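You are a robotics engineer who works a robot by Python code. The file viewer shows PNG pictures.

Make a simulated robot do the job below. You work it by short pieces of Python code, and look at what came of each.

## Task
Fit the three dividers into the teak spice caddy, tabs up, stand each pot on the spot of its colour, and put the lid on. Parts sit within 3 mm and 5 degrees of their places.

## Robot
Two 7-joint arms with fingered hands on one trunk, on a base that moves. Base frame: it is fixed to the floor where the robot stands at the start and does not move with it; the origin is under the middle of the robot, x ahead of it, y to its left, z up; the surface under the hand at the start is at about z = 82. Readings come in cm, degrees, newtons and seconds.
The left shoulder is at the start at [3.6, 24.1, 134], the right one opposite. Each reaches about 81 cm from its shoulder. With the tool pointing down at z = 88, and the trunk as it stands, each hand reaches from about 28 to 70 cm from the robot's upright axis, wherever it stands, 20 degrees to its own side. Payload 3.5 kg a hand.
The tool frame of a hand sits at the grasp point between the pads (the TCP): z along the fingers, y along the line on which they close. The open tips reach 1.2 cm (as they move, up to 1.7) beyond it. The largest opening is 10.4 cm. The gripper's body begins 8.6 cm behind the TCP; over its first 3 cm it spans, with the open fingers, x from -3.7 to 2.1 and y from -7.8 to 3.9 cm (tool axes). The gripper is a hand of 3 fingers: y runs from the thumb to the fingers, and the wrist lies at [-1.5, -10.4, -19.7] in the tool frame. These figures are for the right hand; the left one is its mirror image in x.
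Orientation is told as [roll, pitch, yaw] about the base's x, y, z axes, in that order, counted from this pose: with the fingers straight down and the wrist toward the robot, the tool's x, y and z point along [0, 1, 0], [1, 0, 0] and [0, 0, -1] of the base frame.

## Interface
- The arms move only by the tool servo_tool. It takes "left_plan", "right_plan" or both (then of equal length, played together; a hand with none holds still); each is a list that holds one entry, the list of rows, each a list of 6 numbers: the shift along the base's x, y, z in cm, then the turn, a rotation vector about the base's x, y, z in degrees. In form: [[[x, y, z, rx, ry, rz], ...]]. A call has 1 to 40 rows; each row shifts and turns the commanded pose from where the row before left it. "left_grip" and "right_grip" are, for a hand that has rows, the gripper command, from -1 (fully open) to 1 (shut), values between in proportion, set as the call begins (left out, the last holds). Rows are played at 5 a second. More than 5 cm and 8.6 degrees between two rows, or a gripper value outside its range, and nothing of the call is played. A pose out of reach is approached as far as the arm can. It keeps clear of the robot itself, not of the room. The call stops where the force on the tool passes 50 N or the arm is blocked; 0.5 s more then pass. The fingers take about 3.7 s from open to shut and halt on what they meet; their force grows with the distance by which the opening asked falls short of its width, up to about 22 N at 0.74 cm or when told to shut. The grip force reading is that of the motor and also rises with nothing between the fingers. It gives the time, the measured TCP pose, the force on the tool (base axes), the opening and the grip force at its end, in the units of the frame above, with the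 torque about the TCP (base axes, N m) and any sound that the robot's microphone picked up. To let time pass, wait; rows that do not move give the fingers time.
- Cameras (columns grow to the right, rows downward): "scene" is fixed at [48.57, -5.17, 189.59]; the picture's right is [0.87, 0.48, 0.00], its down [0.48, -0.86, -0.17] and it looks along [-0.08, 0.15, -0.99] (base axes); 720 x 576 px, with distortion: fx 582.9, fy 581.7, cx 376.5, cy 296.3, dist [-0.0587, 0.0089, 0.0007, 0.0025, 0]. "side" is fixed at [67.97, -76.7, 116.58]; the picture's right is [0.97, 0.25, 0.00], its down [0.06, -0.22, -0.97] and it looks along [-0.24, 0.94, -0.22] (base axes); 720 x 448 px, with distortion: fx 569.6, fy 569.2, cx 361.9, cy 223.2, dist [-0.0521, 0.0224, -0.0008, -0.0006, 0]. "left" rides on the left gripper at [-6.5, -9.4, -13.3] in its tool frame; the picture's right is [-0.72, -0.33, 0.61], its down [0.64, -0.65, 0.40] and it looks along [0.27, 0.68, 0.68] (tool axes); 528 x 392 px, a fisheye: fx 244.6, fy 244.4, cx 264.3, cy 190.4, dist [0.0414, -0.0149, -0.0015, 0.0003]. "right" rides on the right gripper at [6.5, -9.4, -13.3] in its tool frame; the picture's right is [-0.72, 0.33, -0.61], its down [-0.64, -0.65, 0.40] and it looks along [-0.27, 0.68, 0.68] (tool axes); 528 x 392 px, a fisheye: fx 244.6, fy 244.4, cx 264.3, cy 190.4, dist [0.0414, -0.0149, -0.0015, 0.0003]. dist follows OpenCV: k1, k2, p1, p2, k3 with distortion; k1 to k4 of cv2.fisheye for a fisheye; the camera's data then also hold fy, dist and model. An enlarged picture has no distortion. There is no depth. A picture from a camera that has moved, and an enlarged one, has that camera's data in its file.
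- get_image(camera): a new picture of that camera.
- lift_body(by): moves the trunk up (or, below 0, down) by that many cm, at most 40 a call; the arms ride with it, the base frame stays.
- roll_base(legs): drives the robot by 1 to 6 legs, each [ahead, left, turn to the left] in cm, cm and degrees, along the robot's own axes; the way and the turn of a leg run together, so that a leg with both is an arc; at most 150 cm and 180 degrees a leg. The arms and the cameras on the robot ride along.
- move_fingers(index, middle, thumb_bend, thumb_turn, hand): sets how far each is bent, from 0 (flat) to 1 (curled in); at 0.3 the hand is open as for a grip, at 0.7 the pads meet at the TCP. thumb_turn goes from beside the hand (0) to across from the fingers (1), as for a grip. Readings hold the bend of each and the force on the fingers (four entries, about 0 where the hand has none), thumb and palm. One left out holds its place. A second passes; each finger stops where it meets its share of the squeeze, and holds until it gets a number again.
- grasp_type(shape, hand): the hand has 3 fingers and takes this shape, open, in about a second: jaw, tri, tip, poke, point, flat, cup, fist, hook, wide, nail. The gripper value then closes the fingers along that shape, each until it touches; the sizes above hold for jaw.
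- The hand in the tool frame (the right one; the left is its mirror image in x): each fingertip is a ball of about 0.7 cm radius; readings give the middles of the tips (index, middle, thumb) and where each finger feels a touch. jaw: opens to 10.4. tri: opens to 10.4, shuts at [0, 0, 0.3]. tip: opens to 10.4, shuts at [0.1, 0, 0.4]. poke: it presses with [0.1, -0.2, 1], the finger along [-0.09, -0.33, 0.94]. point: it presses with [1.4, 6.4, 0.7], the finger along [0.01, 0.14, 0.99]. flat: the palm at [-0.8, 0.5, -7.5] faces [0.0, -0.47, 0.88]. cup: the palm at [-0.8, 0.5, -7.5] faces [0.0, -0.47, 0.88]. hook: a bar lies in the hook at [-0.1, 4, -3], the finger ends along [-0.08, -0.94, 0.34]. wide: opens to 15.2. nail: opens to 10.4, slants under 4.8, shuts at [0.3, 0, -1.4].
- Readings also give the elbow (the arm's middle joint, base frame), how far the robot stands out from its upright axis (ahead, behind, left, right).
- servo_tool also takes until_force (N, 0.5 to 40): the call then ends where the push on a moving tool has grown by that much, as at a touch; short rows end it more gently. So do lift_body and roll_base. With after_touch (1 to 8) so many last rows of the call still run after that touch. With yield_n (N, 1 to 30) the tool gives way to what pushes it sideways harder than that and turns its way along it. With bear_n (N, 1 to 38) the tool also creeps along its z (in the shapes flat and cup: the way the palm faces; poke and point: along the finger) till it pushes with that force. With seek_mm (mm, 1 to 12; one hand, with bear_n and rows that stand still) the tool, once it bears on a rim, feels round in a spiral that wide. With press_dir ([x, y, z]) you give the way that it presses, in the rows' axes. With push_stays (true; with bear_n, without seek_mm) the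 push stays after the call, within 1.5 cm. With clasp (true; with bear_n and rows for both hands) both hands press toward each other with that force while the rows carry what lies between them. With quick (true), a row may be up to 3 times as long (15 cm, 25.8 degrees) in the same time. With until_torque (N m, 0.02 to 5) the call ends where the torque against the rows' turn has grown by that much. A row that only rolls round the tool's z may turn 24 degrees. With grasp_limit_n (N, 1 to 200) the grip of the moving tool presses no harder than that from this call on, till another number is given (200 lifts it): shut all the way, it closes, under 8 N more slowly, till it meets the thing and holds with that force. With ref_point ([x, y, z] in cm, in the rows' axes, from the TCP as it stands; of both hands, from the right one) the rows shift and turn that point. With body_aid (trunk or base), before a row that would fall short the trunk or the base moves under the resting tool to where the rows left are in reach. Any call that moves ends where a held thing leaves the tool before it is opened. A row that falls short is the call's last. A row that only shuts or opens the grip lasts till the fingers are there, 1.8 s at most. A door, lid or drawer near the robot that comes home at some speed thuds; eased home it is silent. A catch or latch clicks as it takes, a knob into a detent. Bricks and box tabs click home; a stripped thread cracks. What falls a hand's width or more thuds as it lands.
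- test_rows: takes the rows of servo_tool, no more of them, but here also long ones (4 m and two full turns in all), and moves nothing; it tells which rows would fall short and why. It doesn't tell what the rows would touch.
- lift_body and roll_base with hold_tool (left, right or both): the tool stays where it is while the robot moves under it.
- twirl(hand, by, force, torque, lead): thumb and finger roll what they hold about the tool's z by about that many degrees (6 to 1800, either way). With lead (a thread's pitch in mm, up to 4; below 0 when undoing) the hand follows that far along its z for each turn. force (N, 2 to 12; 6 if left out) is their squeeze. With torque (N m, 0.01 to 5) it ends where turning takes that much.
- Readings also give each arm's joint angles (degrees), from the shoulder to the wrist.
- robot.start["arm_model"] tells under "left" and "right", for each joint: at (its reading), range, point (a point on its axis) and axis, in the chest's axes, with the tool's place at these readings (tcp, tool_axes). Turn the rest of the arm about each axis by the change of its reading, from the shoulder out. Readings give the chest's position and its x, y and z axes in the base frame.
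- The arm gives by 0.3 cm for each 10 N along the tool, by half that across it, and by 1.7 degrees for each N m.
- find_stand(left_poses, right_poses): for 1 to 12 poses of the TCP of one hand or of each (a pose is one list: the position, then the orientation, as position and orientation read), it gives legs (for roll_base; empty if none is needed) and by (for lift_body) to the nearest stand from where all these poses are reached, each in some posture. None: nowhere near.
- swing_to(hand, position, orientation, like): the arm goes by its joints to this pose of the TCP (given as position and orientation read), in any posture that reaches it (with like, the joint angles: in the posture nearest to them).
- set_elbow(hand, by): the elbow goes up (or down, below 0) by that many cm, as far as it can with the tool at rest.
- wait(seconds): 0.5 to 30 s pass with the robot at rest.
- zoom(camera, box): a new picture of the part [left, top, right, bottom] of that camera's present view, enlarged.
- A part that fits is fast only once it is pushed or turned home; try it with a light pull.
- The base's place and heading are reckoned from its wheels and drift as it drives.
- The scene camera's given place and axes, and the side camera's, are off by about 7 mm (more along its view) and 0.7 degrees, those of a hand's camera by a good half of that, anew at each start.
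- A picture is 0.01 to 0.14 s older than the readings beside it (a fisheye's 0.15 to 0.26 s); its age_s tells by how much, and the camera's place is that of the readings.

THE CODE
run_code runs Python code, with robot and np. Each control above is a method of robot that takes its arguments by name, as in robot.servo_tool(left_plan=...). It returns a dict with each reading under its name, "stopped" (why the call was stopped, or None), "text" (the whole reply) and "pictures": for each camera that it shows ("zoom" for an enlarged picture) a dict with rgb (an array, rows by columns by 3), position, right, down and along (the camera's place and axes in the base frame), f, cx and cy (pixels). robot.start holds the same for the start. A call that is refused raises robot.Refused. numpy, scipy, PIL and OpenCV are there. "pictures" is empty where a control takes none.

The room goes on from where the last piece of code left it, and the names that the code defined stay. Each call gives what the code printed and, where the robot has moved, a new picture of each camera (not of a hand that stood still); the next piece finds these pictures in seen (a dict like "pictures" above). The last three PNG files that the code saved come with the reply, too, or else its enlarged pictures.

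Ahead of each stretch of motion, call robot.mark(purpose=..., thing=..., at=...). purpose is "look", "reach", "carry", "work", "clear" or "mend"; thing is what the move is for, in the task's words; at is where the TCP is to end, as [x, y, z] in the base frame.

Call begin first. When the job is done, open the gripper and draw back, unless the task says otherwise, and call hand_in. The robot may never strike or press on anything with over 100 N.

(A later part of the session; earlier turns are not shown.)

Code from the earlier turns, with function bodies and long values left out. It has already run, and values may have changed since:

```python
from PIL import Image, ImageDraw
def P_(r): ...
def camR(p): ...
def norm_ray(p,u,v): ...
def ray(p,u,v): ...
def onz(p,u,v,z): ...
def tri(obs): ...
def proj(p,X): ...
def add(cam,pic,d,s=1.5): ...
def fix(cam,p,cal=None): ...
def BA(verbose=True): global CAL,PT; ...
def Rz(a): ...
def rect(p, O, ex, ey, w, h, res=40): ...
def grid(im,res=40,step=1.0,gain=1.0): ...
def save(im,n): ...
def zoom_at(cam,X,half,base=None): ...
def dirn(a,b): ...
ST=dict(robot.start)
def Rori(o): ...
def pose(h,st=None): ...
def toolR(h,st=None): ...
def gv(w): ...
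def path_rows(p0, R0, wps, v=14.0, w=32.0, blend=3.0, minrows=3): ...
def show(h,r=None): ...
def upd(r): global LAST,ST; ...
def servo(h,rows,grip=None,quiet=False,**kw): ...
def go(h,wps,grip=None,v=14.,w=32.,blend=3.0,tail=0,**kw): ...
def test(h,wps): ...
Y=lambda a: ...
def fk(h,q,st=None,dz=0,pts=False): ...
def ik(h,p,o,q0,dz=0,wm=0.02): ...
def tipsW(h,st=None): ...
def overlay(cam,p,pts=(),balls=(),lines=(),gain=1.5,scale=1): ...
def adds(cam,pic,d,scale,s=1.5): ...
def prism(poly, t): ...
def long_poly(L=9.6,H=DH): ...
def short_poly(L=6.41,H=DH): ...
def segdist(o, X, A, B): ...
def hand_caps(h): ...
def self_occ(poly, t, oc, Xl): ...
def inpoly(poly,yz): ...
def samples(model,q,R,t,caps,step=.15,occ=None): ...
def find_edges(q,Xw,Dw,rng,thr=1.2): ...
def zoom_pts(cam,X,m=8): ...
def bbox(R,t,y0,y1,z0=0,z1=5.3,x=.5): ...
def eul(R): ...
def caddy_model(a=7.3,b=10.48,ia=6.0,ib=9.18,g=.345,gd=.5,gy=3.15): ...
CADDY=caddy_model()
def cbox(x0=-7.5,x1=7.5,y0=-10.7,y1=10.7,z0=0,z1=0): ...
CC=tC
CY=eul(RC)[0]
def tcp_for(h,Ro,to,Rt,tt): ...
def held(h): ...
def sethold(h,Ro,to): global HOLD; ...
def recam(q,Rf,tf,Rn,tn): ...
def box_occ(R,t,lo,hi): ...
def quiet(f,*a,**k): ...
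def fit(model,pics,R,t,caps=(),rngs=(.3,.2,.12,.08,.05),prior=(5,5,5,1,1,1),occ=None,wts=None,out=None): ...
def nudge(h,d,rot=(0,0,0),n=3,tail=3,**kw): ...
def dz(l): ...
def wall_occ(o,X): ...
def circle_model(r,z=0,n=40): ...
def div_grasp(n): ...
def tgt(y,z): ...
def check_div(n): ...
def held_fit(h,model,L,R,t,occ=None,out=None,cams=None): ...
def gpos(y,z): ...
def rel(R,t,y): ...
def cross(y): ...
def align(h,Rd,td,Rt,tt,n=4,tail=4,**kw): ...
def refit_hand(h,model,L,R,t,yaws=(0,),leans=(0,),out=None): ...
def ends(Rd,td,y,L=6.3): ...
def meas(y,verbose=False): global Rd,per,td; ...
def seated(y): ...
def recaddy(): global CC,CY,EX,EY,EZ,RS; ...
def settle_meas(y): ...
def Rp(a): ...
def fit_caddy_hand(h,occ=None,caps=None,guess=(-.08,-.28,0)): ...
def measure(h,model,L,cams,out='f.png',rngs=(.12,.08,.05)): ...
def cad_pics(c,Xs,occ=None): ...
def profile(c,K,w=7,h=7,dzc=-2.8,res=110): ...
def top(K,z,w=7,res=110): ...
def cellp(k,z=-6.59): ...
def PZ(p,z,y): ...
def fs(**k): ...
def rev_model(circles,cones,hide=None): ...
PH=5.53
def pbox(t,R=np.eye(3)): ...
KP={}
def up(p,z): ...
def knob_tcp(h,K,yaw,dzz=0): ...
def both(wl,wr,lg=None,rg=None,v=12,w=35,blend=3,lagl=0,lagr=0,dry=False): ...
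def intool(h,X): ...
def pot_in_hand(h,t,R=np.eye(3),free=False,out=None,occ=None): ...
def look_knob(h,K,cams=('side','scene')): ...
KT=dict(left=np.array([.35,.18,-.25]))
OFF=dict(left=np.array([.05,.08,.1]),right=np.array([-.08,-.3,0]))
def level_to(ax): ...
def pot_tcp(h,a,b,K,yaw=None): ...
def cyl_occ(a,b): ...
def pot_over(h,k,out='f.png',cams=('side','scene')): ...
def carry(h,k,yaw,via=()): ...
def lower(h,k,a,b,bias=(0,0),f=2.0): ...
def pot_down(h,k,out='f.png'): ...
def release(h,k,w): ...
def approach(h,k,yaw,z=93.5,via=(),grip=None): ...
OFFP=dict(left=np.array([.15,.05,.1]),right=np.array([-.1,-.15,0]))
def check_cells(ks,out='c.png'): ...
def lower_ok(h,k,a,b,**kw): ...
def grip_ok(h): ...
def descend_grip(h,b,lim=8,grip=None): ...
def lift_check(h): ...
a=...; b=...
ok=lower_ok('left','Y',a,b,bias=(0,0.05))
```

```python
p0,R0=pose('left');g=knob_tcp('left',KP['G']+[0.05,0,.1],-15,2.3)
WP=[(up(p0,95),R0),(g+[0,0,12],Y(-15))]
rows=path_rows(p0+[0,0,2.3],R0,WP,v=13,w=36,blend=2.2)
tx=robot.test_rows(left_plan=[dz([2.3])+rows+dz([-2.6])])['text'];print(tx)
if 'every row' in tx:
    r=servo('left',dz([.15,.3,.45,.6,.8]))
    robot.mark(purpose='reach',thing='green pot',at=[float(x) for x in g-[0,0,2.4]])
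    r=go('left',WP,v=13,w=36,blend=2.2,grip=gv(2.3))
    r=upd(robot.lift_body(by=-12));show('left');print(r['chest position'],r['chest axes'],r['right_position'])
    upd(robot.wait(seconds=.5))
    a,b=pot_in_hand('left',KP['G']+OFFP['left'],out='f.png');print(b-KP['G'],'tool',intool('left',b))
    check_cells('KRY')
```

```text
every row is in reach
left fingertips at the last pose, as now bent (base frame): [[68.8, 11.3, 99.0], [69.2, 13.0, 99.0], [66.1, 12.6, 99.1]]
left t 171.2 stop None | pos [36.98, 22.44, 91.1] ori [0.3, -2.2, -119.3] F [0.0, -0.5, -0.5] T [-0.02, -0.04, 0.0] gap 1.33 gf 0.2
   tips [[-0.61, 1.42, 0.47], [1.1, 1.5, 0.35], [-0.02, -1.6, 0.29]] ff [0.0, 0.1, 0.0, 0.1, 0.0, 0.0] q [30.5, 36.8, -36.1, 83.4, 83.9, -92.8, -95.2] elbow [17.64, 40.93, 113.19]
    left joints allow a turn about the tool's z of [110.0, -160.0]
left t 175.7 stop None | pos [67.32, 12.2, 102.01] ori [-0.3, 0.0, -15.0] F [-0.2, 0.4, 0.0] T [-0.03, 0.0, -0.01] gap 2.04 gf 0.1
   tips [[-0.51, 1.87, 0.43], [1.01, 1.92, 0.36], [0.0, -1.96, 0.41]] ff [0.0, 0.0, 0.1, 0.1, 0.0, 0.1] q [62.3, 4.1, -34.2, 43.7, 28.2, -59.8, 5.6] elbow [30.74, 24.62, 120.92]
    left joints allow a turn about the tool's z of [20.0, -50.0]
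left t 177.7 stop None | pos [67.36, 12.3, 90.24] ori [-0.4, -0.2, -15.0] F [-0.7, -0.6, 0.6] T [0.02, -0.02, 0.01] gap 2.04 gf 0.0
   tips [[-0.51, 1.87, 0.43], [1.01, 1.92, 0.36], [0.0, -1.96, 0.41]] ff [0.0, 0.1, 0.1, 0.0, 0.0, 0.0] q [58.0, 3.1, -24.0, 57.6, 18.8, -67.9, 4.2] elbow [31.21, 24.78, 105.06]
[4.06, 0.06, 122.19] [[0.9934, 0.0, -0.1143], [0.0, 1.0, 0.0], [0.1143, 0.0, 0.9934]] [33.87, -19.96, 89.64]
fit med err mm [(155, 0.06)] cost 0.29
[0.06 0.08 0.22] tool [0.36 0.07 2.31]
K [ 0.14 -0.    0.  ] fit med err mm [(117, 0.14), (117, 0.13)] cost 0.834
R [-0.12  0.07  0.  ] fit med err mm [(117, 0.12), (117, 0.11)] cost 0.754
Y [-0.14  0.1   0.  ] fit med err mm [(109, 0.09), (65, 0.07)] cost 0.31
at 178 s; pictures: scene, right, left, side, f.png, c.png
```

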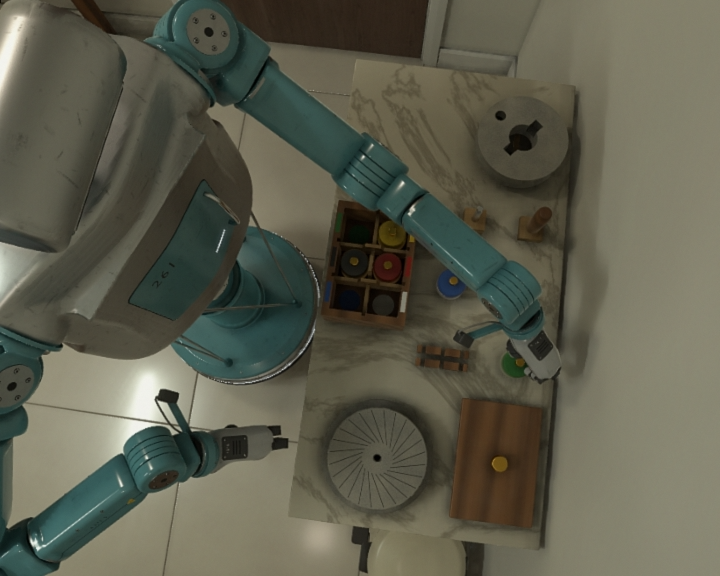

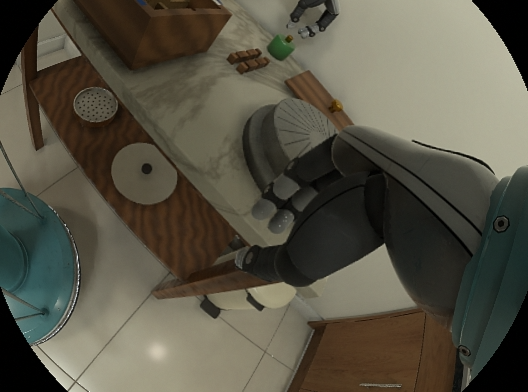

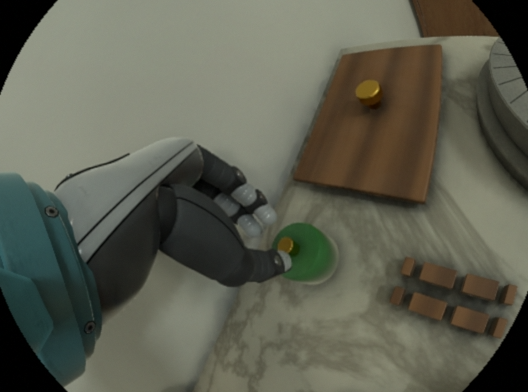

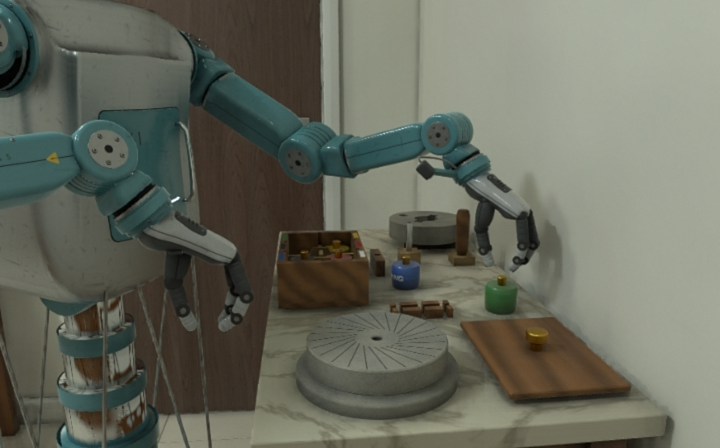

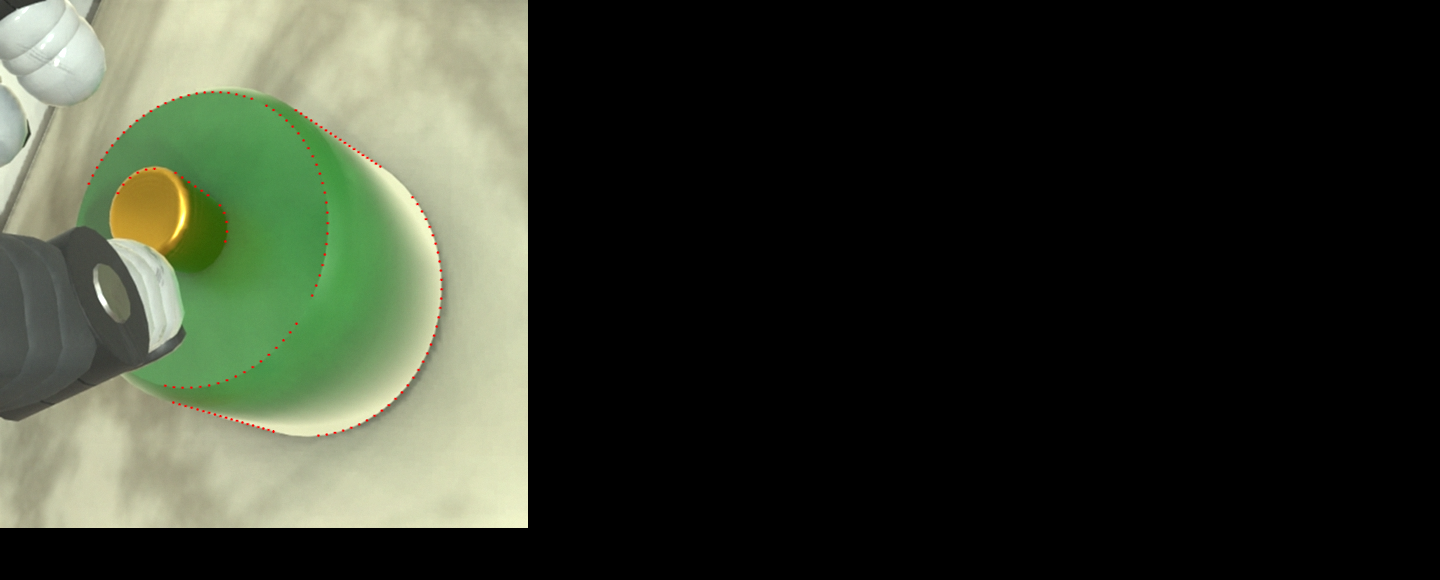

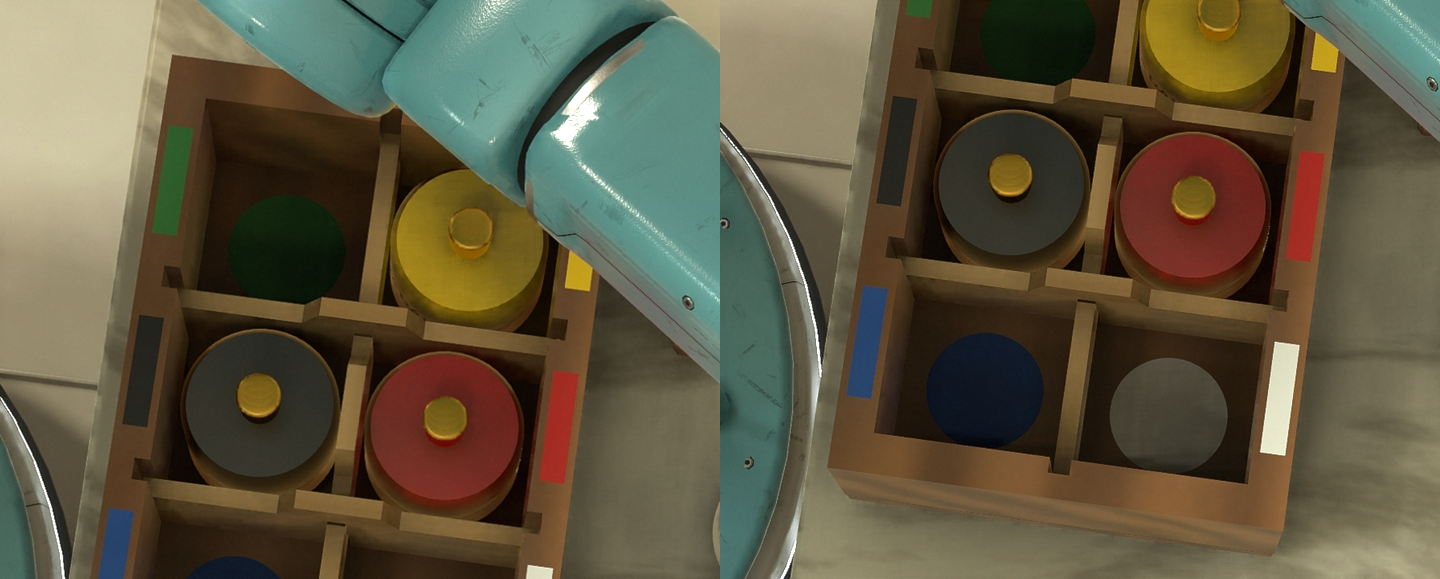

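```python
KT['left']=np.array([.35,-.05,-.28])
def grip_ok(h):
    r=ST;f=r[h+'_finger forces'];print(f,r[h+'_finger_force'],r[h+'_fingertips'])
    a,b=pot_in_hand(h,pose(h)[0]+toolR(h)@KT[h],free=True);sethold(h,a,b);print('held',eul(a),intool(h,b))
    return f[4]>3.5 and min(f[:2])>.8 and a[2,2]>np.cos(np.radians(6))
def descend_grip(h,b,lim=8,grip=None):
    d=toolR(h)@(intool(h,b)-KT[h]);p0,R0=pose(h)
    r=go(h,[(p0+d*[1,1,.4],R0),(p0+d,R0)],v=3,blend=.4,grip=grip)
    if max(r[h+'_finger forces'])>1.0: print('TOUCH',r.get(h+'_touch'));return False
    r=servo(h,[[0.]*6]*4,grip=1,grasp_limit_n=lim,quiet=True)
    return grip_ok(h)
if descend_grip('left',b):
    robot.mark(purpose='carry',thing='green pot',at=[float(x) for x in up(cellp('G'),88.8)])
    r=upd(robot.lift_body(by=12));show('left')
    if grip_ok('left'):
        OFF['left']=np.array([.1,.1,.12])
        pT,RT=pot_tcp('left',*held('left'),cellp('G',.5+PH)+OFF['left'],-30);p0,R0=pose('left')
        WP=[(pT+[0,0,1.8],RT),(pT,RT)]
        tx=robot.test_rows(left_plan=[path_rows(p0,R0,WP,v=12,w=30,blend=2.5)[:39]+dz([-7.2])])['text'];print(tx)
        if 'every row' in tx:
            r=go('left',WP,v=12,w=30,blend=2.5);upd(robot.wait(seconds=.5));a,b=pot_over('left','G')
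```

```text
left t 180.3 stop None | pos [67.54, 12.09, 87.3] ori [-0.4, -0.1, -15.0] F [-0.1, -0.8, 1.9] T [0.06, 0.0, 0.0] gap 2.03 gf 0.0
   tips [[-0.51, 1.87, 0.43], [1.01, 1.92, 0.36], [-0.01, -1.96, 0.23]] ff [0.1, 0.0, 0.0, 0.0, 1.3, 0.0] q [57.1, 2.3, -24.3, 53.5, 18.5, -63.3, 3.5] elbow [30.95, 24.02, 104.93]
    left_touch [None, None, [-0.2, -2.28, 1.21]]
    left joints allow a turn about the tool's z of [30.0, -60.0]
TOUCH [None, None, [-0.2, -2.28, 1.21]]
at 180 s; pictures: scene, left, side
```

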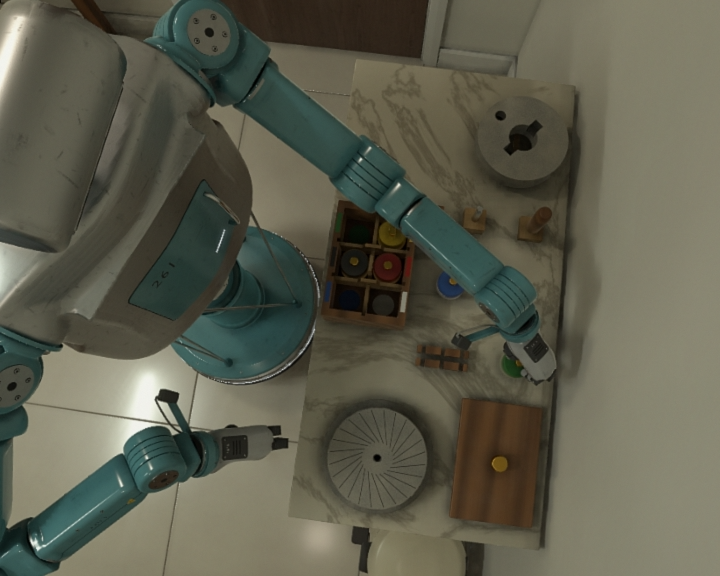

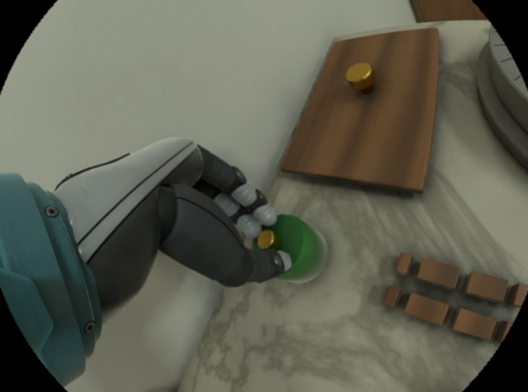

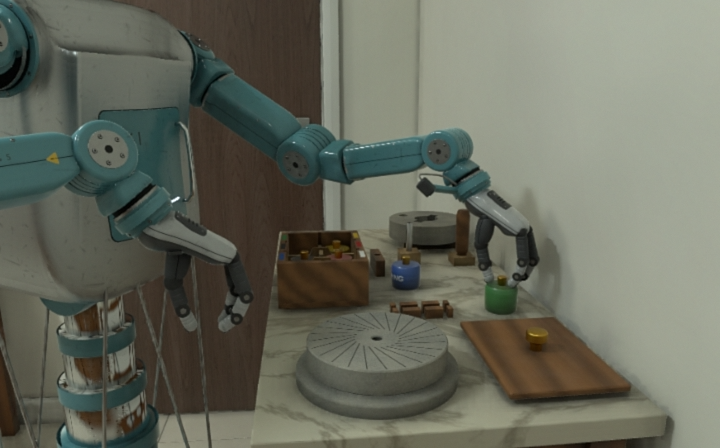

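```python
a,b=pot_in_hand('left',KP['G']+OFFP['left']);print(intool('left',b))
d=toolR('left')@(intool('left',b)-KT['left']);d[2]=.18;print(d)
r=servo('left',[[float(x) for x in np.r_[d,0,0,0]]]+[[0.]*6]*5,grip=1,grasp_limit_n=8)
if grip_ok('left'):
    robot.mark(purpose='carry',thing='green pot',at=[float(x) for x in up(cellp('G'),88.8)])
    r=upd(robot.lift_body(by=12));show('left')
    if grip_ok('left'):
        OFF['left']=np.array([.1,.1,.12])
        pT,RT=pot_tcp('left',*held('left'),cellp('G',.6+PH)+OFF['left'],-30);p0,R0=pose('left')
        WP=[(pT+[0,0,1.8],RT),(pT,RT)]
        tx=robot.test_rows(left_plan=[path_rows(p0,R0,WP,v=12,w=30,blend=2.5)[:39]+dz([-7.2])])['text'];print(tx)
        if 'every row' in tx:
            r=go('left',WP,v=12,w=30,blend=2.5);upd(robot.wait(seconds=.5));a,b=pot_over('left','G')
```

```text
fit med err mm [(103, 0.04)] cost 0.198
[ 0.35 -0.07 -0.45]
[-0.02  0.    0.18]
left t 181.8 stop None | pos [67.52, 12.05, 87.54] ori [-0.4, -0.1, -15.0] F [-0.7, 0.1, -0.4] T [-0.02, 0.01, -0.01] gap 0.39 gf 5.9
   tips [[-0.74, 0.89, 0.55], [1.09, 1.01, 0.41], [0.09, -1.24, 0.33]] ff [4.6, 2.7, 0.0, 0.0, 6.5, 0.1] q [57.1, 2.3, -24.2, 53.7, 18.5, -63.5, 3.5] elbow [30.95, 24.02, 104.93]
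    left_mean force [0.05, -0.12, 0.39]
    left_touch [[-0.29, 0.42, 0.43], [0.62, 0.6, 0.32], [0.07, -0.52, 0.35]]
    left joints allow a turn about the tool's z of [30.0, -60.0]
[4.6, 2.7, 0.0, 0.0, 6.5, 0.1] 5.9 [[-0.74, 0.89, 0.55], [1.09, 1.01, 0.41], [0.09, -1.24, 0.33]]
fit med err mm [(121, 0.04)] cost 0.19
held [0.   0.74 0.  ] [ 0.54 -0.01 -0.14]
left t 183.8 stop None | pos [67.53, 12.15, 99.4] ori [0.0, -0.2, -15.0] F [-1.2, 0.9, 0.0] T [0.0, -0.02, -0.01] gap 0.4 gf 8.3
   tips [[-0.61, 0.81, 0.48], [1.09, 1.01, 0.41], [0.04, -1.25, 0.33]] ff [8.0, 5.2, 0.0, 0.1, 8.3, 0.1] q [59.4, -2.5, -17.4, 38.2, 14.8, -56.8, -2.8] elbow [30.27, 22.07, 119.98]
    left_touch [[-0.19, 0.42, 0.41], [0.82, 0.61, 0.33], [0.07, -0.73, 0.25]]
[8.0, 5.2, 0.0, 0.1, 8.3, 0.1] 8.3 [[-0.61, 0.81, 0.48], [1.09, 1.01, 0.41], [0.04, -1.25, 0.33]]
fit med err mm [(117, 0.03)] cost 0.173
held [0.02 0.52 3.82] [ 0.47  0.06 -0.17]
every row is in reach
left fingertips at the last pose, as now bent (base frame): [[31.3, 19.0, 88.5], [32.3, 20.4, 88.5], [29.8, 20.5, 88.6]]
left t 188.3 stop None | pos [30.68, 20.0, 96.2] ori [-3.6, -1.4, -30.0] F [0.4, 0.5, -0.5] T [0.0, -0.04, 0.01] gap 0.4 gf 8.5
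   tips [[-0.61, 0.81, 0.48], [1.09, 1.01, 0.41], [0.04, -1.25, 0.33]] ff [7.9, 5.2, 0.0, 0.1, 8.3, 0.0] q [-13.6, 41.8, -13.3, 136.6, 32.5, -64.8, 9.8] elbow [-0.3, 43.67, 111.32]
    left_touch [[-0.19, 0.5, 0.46], [0.82, 0.63, 0.33], [0.08, -0.76, 0.27]]
    left joints allow a turn about the tool's z of [260.0, -80.0]
in tool [ 0.54 -0.11 -0.07] fit med err mm [(122, 0.03)] cost 0.086
caddy seen [20.18  0.09  0.  ] [ 0.02  0.16 -0.05] fit med err mm [(219, 0.03), (405, 0.03)] cost 0.076
tilt [-0.03 -0.72] bottom [-0.26  0.27  7.42]
fit med err mm [(121, 0.16), (160, 0.09), (64, 0.11)] cost 0.599
tilt [ 0.21 -0.68] bottom [-0.21  0.27  7.32]
at 189 s; pictures: scene, right, left, side, f.png
```

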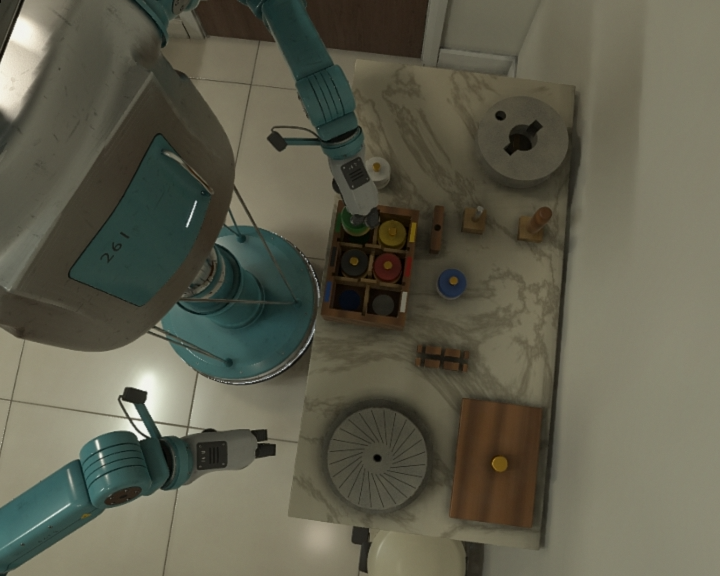

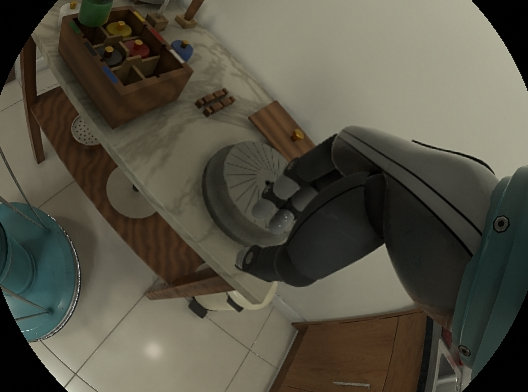

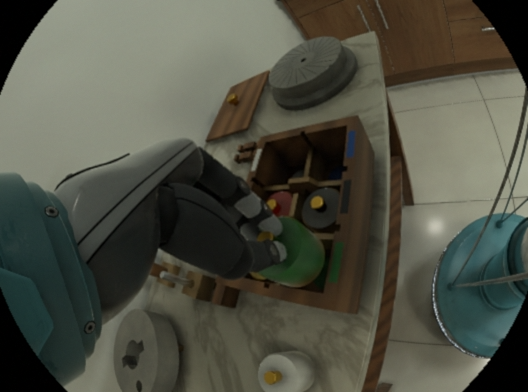

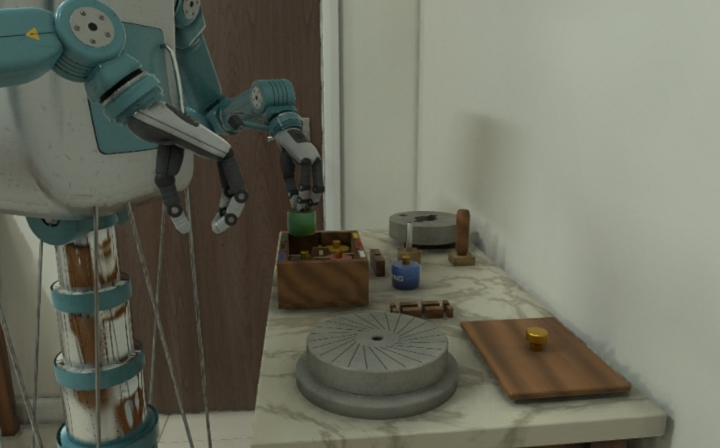

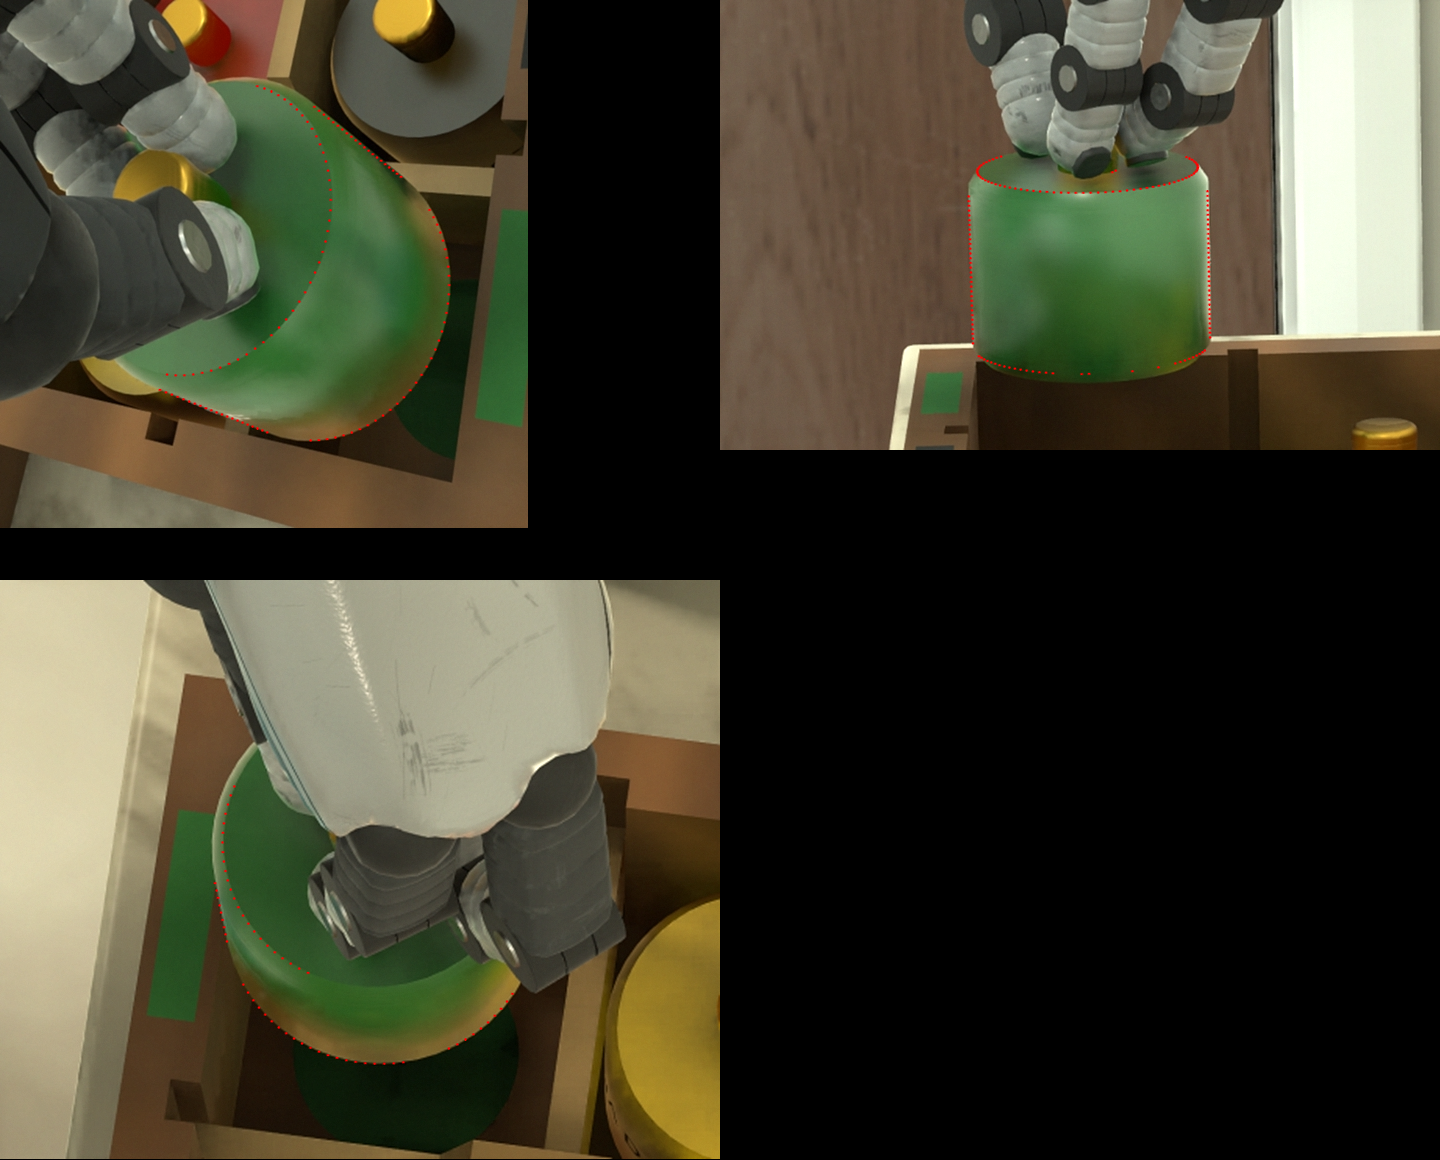

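```python
ok=lower_ok('left','G',a,b,bias=(0,0.04));print(ok)
if ok: r=release('left','G',1.6)
```

```text
left t 194.7 stop stopped in row 27 (left hand): the force on the tool changed by as much as was asked; the commanded pose now lies on the row's line, as far along as the tool got | pos [31.11, 19.85, 88.88] ori [-4.0, -2.0, -29.8] F [0.3, 0.3, -0.1] T [0.01, 0.0, -0.02] gap 0.23 gf 7.7
   tips [[-0.61, 0.81, 0.48], [1.05, 0.9, 0.35], [0.04, -1.25, 0.33]] ff [7.3, 4.5, 0.0, 0.1, 8.4, 0.1] q [-15.2, 38.0, -18.2, 123.5, 29.0, -52.0, 3.9] elbow [-1.14, 41.67, 110.05]
    left_touch [[-0.33, 0.46, 0.39], [0.81, 0.49, 0.44], [0.11, -0.74, 0.26]]
    left joints allow a turn about the tool's z of [260.0, -60.0]
    stopped in row 27 (left hand) the force on the tool changed by as much as was asked; the commanded pose now lies on the row's line, as far along as the tool got
went down 7.32 of 7.32
True
left t 196.2 stop None | pos [31.1, 19.86, 88.88] ori [-4.0, -2.0, -29.8] F [0.3, -0.1, 0.1] T [-0.01, 0.02, -0.01] gap 1.56 gf 0.1
   tips [[-0.6, 1.54, 0.44], [1.08, 1.59, 0.41], [0.04, -1.62, 0.28]] ff [0.0, 0.0, 0.0, 0.1, 0.0, 0.0] q [-15.2, 38.0, -18.1, 123.5, 29.0, -52.0, 3.9] elbow [-1.14, 41.67, 110.05]
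    left_mean force [0.0, 0.1, -0.06]
    left joints allow a turn about the tool's z of [260.0, -60.0]
at 196 s; pictures: scene, left, side
```

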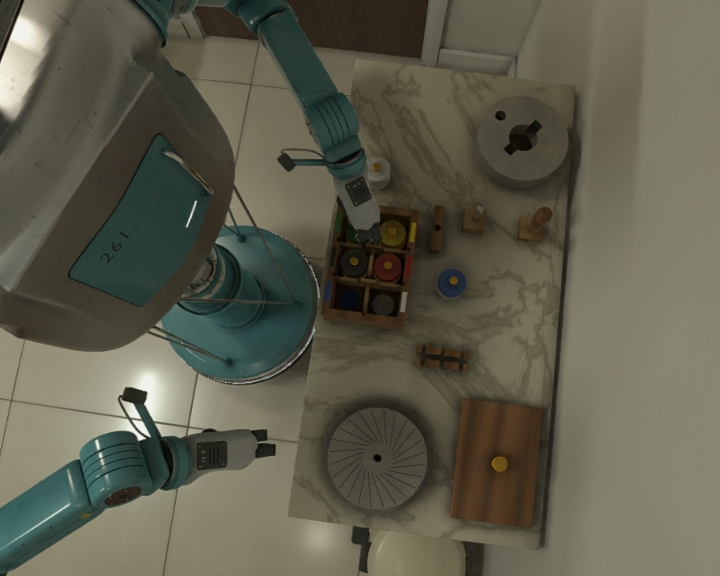

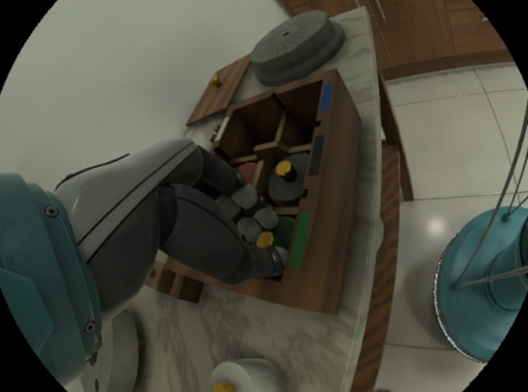

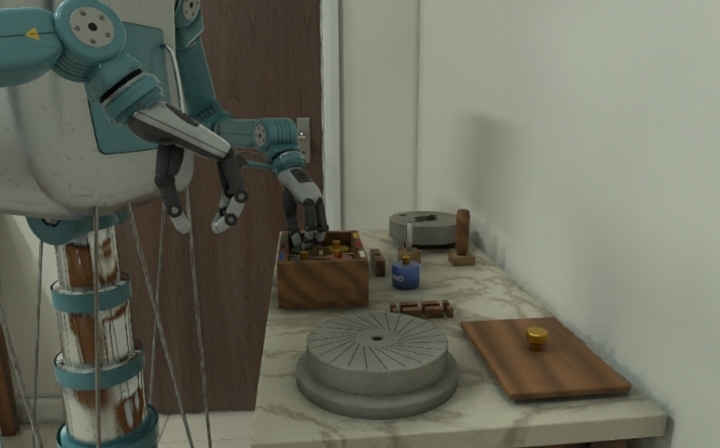

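```python
p0,R0=pose('left')
robot.mark(purpose='clear',thing='green pot',at=[35,31,100])
rows=dz([.15,.3,.45,.6])+path_rows(p0+[0,0,1.5],R0,[(up(p0,95),R0),([35,31,100],Y(-20))],v=12,blend=2.2)
r=servo('left',rows)
check_cells('KRYG')
def virt(seq,th): return [(Rz(-th)@np.array(p),Y(o[2]-th)) for p,o in seq]
for th,yb,yw,yl in [(25,50,90,25),(30,55,90,30),(35,55,95,30),(40,55,95,35)]:
    seq=[]
    for k,y0,y1 in [('B',yb,70),('W',yw,159)]:
        seq+=[(up(KP[k],94),Y(y0)),(up(KP[k],87.3),Y(y0)),(up(KP[k],97.5),Y(y0)),(up(cellp(k),97.3),Y(y1)),(up(cellp(k),88.5),Y(y1)),(up(cellp(k),93.5),Y(y1))]
    seq+=[(up(PT['kL'],93.5),Y(yl)),(up(PT['kL'],85),Y(yl)),(up(PT['kL'],97),Y(yl)),(up(CC,97),Y(yl)),(up(CC,92),Y(yl))]
    print(th);test('right',virt(seq,th))
```

```text
left t 199.6 stop None | pos [34.94, 30.98, 100.0] ori [-0.1, -0.3, -20.3] F [-0.3, 0.1, 0.5] T [0.0, 0.01, 0.0] gap 1.54 gf 0.1
   tips [[-0.6, 1.54, 0.44], [1.08, 1.59, 0.41], [0.04, -1.62, 0.28]] ff [0.0, 0.0, 0.1, 0.1, 0.0, 0.1] q [-16.2, 53.6, 4.2, 132.1, 45.5, -63.6, 12.0] elbow [0.69, 48.37, 116.28]
    left joints allow a turn about the tool's z of [210.0, -90.0]
K [ 0.14 -0.01  0.  ] fit med err mm [(116, 0.11), (117, 0.11)] cost 0.757
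R [-0.12  0.05  0.  ] fit med err mm [(117, 0.07), (117, 0.08)] cost 0.231
Y [-0.13  0.09  0.  ] fit med err mm [(117, 0.11), (65, 0.09)] cost 0.335
G [0.1  0.02 0.  ] fit med err mm [(117, 0.1), (54, 0.08)] cost 0.264
25
right right hand would fall short: row 14 (row 14: the arm is stretched; short by 1.2 cm and 0.0 degrees; another posture of the arm reaches the last pose; with body_aid the robot looks for a place from which the rows are in reach)
right fingertips at the last pose, as now bent (base frame): [[41.3, -0.7, 91.6], [41.3, -2.4, 91.6], [37.4, -1.3, 91.7]]
30
right every row is in reach
right fingertips at the last pose, as now bent (base frame): [[41.1, -4.1, 91.6], [41.1, -5.8, 91.6], [37.2, -4.7, 91.7]]
35
right every row is in reach
right fingertips at the last pose, as now bent (base frame): [[40.5, -7.7, 91.6], [40.4, -9.3, 91.6], [36.6, -7.9, 91.7]]
40
right every row is in reach
right fingertips at the last pose, as now bent (base frame): [[39.7, -11.0, 91.6], [39.5, -12.7, 91.6], [35.7, -11.2, 91.7]]
at 200 s; pictures: scene, left, side, c.png
```

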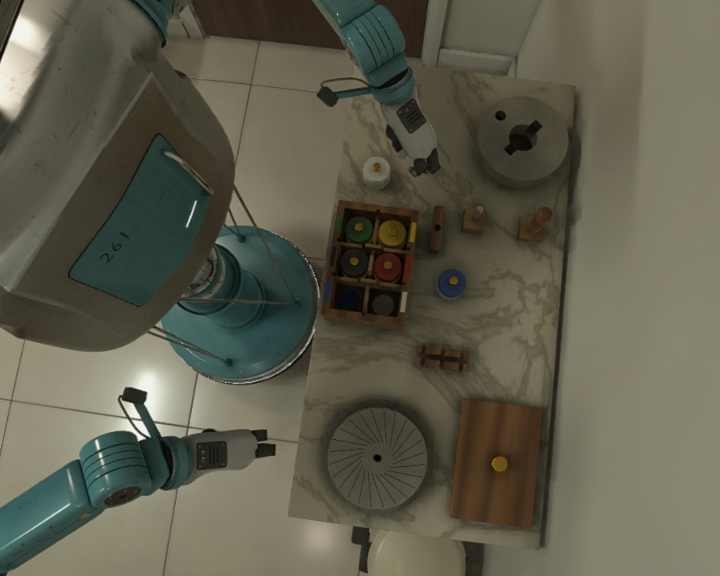

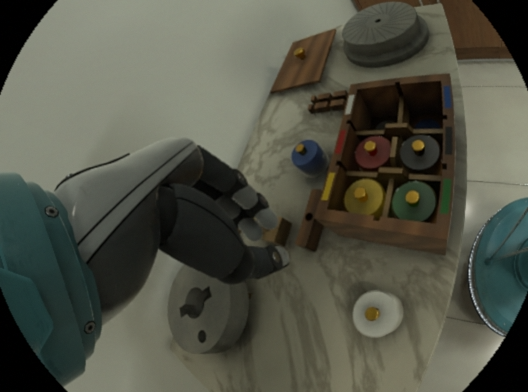

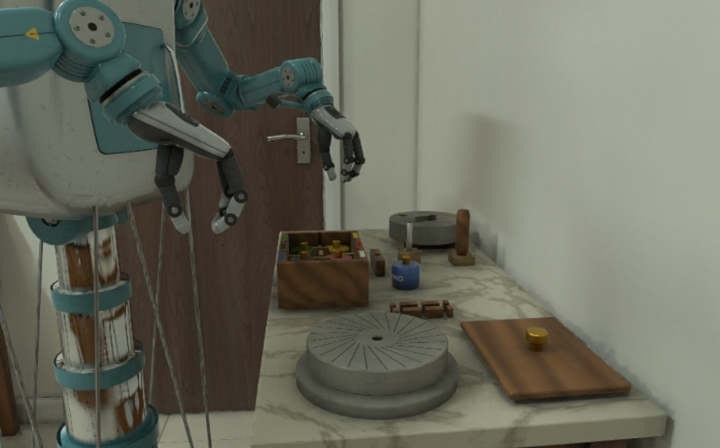

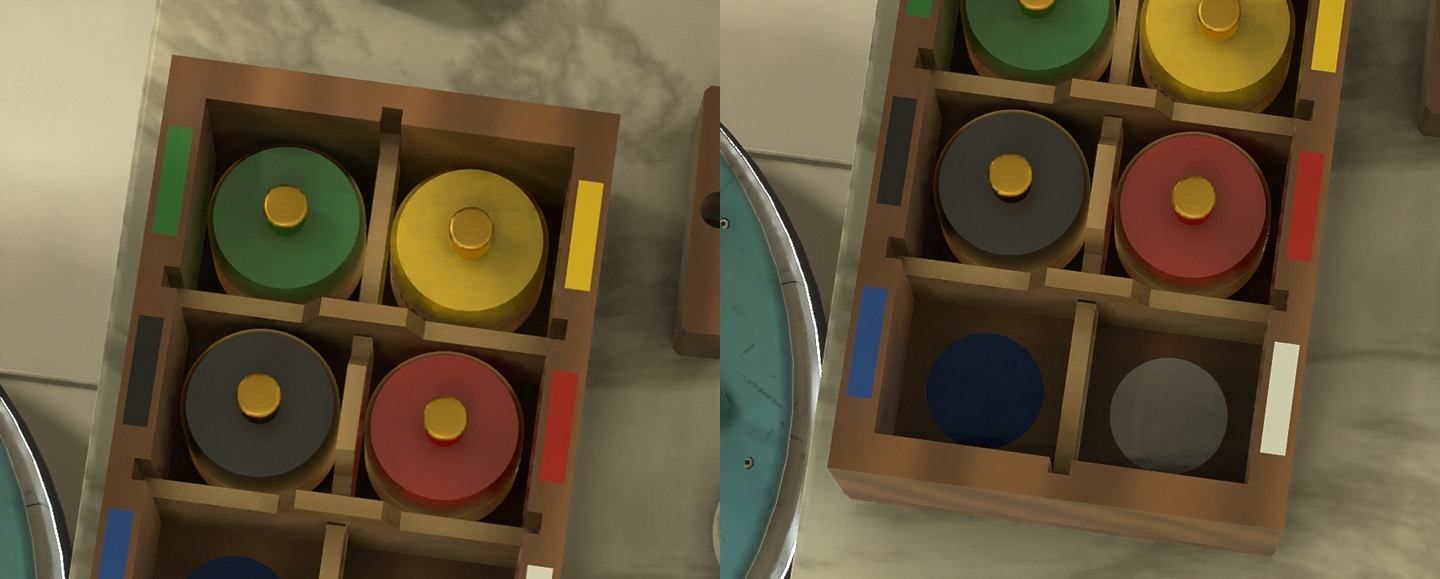

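```python
robot.mark(purpose='reach',thing='blue pot',at=[float(x) for x in knob_tcp('right',KP['B'],55,-.05)])
r=upd(robot.roll_base(legs=[[0,0,35]]));show('right');print(r['robot x, y, heading'],r['left_position'],r['chest position'])
upd(robot.wait(seconds=.5))
cp=[zoom_pts('right',cbox(),10)];best=None
for dy in (-3,-2,-1,0,1,2,3):
    (Rf,tf),s=quiet(fit,CADDY,cp,Rz(CY+dy),Rz(dy)@CC,hand_caps('right'),prior=(.3,.3,2,1,1,.3),rngs=(.6,.4,.25,.15,.08,.05))
    n=sum(x[0] for x in eval(s.split('mm')[1].split('cost')[0]));c=float(s.split('cost')[1])
    if best is None or n*(1-c)>best[0]: best=(n*(1-c),Rf,tf,s)
Rf,tf=fit(CADDY,cp,best[1],best[2],hand_caps('right'),rngs=(.08,.05),out='f.png');print(eul(Rf),CY,tf-CC)
print(seen['scene']['position'],P_(robot.zoom(camera='scene',box=[310,190,450,335]))['position'])
```

```text
right t 201.8 stop None | pos [39.26, 3.27, 101.57] ori [0.4, 0.4, 65.3] F [0.1, 0.1, -0.5] T [-0.01, -0.01, 0.01] gap 2.13 gf 0.1
   tips [[0.55, 1.86, 0.36], [-1.08, 1.89, 0.4], [0.02, -1.94, 0.3]] ff [0.0, 0.0, 0.0, 0.1, 0.1, 0.0] q [17.8, 60.8, -38.7, 139.1, 37.3, -66.7, 33.0] elbow [36.77, -34.59, 119.2]
[0.14, -0.05, 35.3] [10.74, 45.48, 100.09] [1.4, 0.97, 134.17]
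fit med err mm [(884, 0.03)] cost 0.125
[20.5   0.13 -0.1 ] 20.47683707974639 [-0.04 -0.22  0.07]
[ 48.57  -5.17 189.59] [ 48.57  -5.17 189.59]
at 202 s; pictures: scene, right, left, side, f.png
```

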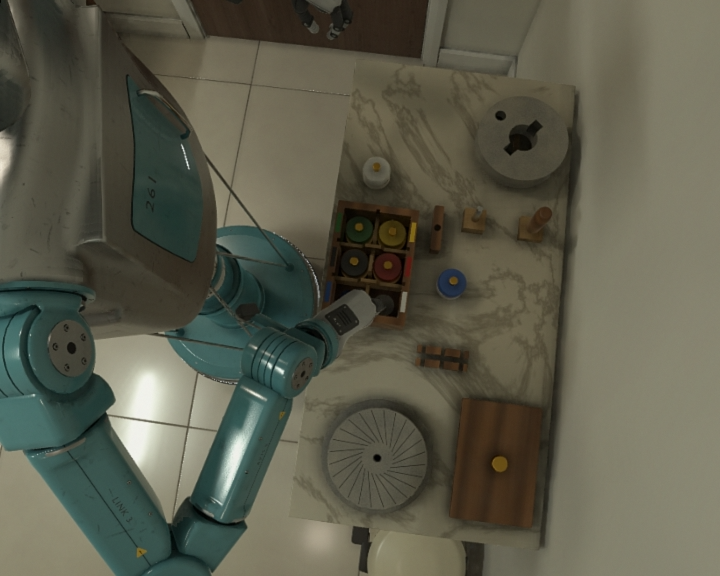

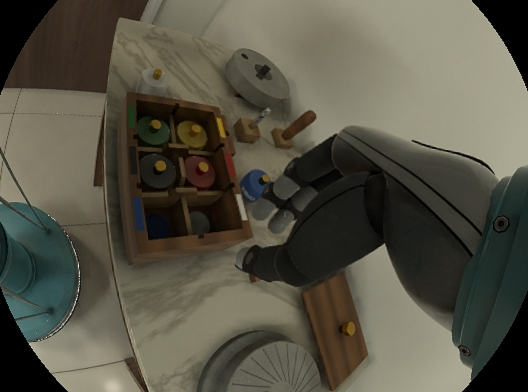

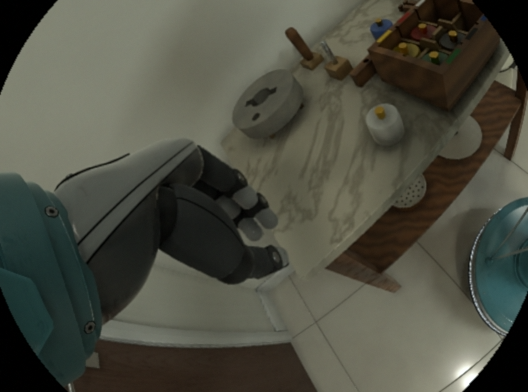

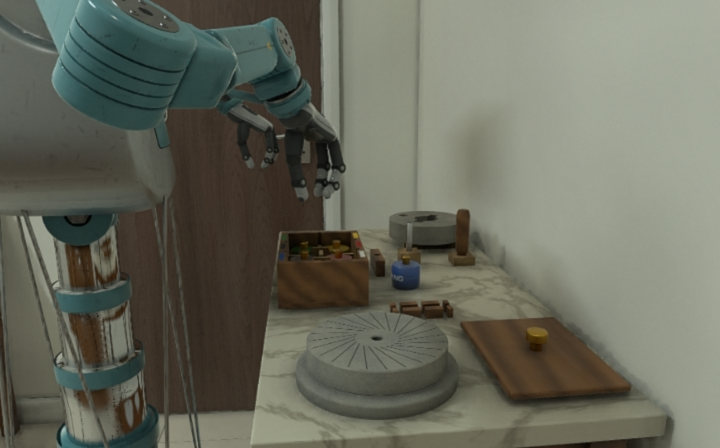

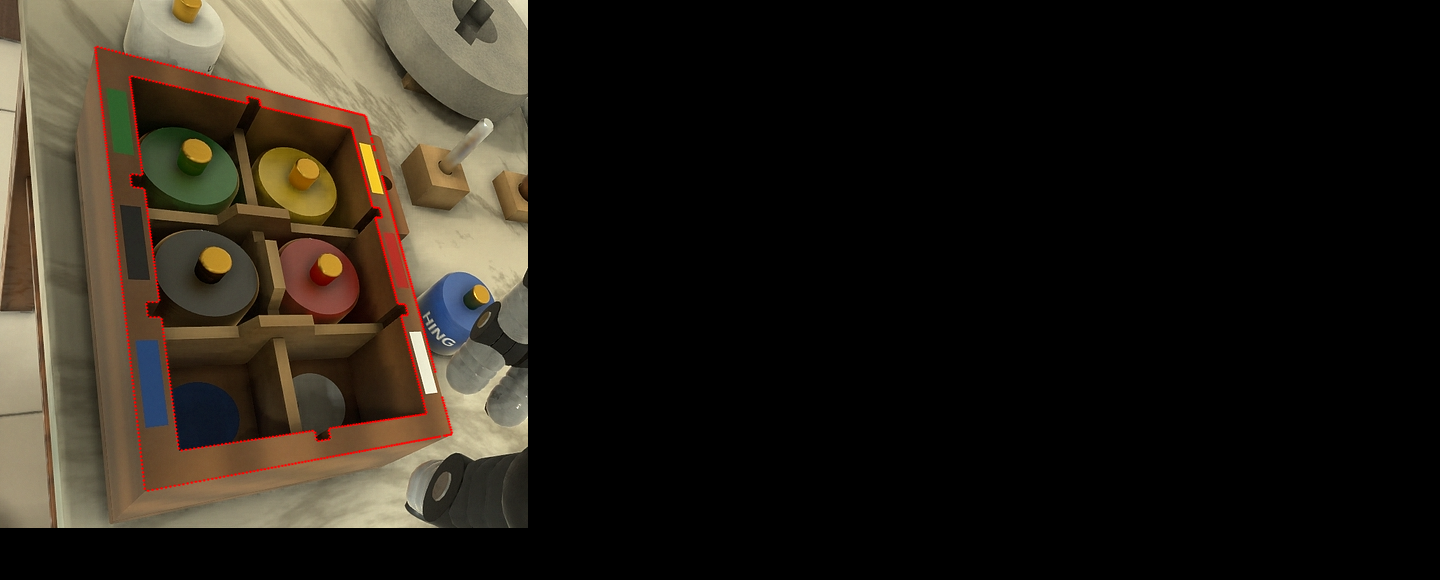

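```python
OFFP['right']=np.array([-.08,-.22,.03]);OFF['right']=np.array([-.05,-.25,.03])
g=knob_tcp('right',KP['B']+OFFP['right'],55,1.5);WP=[(up(g,94),Y(55)),(g,Y(55))]
tx=robot.test_rows(right_plan=[path_rows(*pose('right'),WP,v=12,blend=2.2)])['text'];print(tx,g)
import re
tp=np.array(eval(tx.split('(base frame):')[1].strip().split('\n')[0])).mean(0)
if 'every row' in tx and np.linalg.norm(tp-g)<1.5:
    r=go('right',WP,v=12,blend=2.2);upd(robot.wait(seconds=.5))
    a,b=pot_in_hand('right',KP['B']+OFFP['right']);print(b-KP['B'],'tool',intool('right',b))
    look_knob('right',KP['B']);Image.open('a.png').resize((1500,393)).save('a2.png')
```

```text
every row is in reach
right fingertips at the last pose, as now bent (base frame): [[50.9, 21.6, 88.7], [52.3, 20.7, 88.7], [49.2, 18.1, 88.8]] [50.31 19.73 89.09]
right t 205.4 stop None | pos [50.26, 19.68, 88.98] ori [-0.1, -0.1, 55.2] F [0.1, -0.8, 0.0] T [-0.02, -0.03, 0.01] gap 2.13 gf 0.0
   tips [[0.55, 1.86, 0.36], [-1.08, 1.89, 0.4], [0.02, -1.94, 0.3]] ff [0.0, 0.0, 0.1, 0.1, 0.0, 0.0] q [34.7, 23.7, -48.6, 83.2, 24.4, -55.4, 23.8] elbow [36.39, -15.94, 110.86]
    right joints allow a turn about the tool's z of [110.0, -80.0]
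fit med err mm [(149, 0.06)] cost 0.25
[-0.2  -0.03  0.09] tool [-0.08  0.28  1.36]
at 206 s; pictures: scene, right, side, a2.png
```

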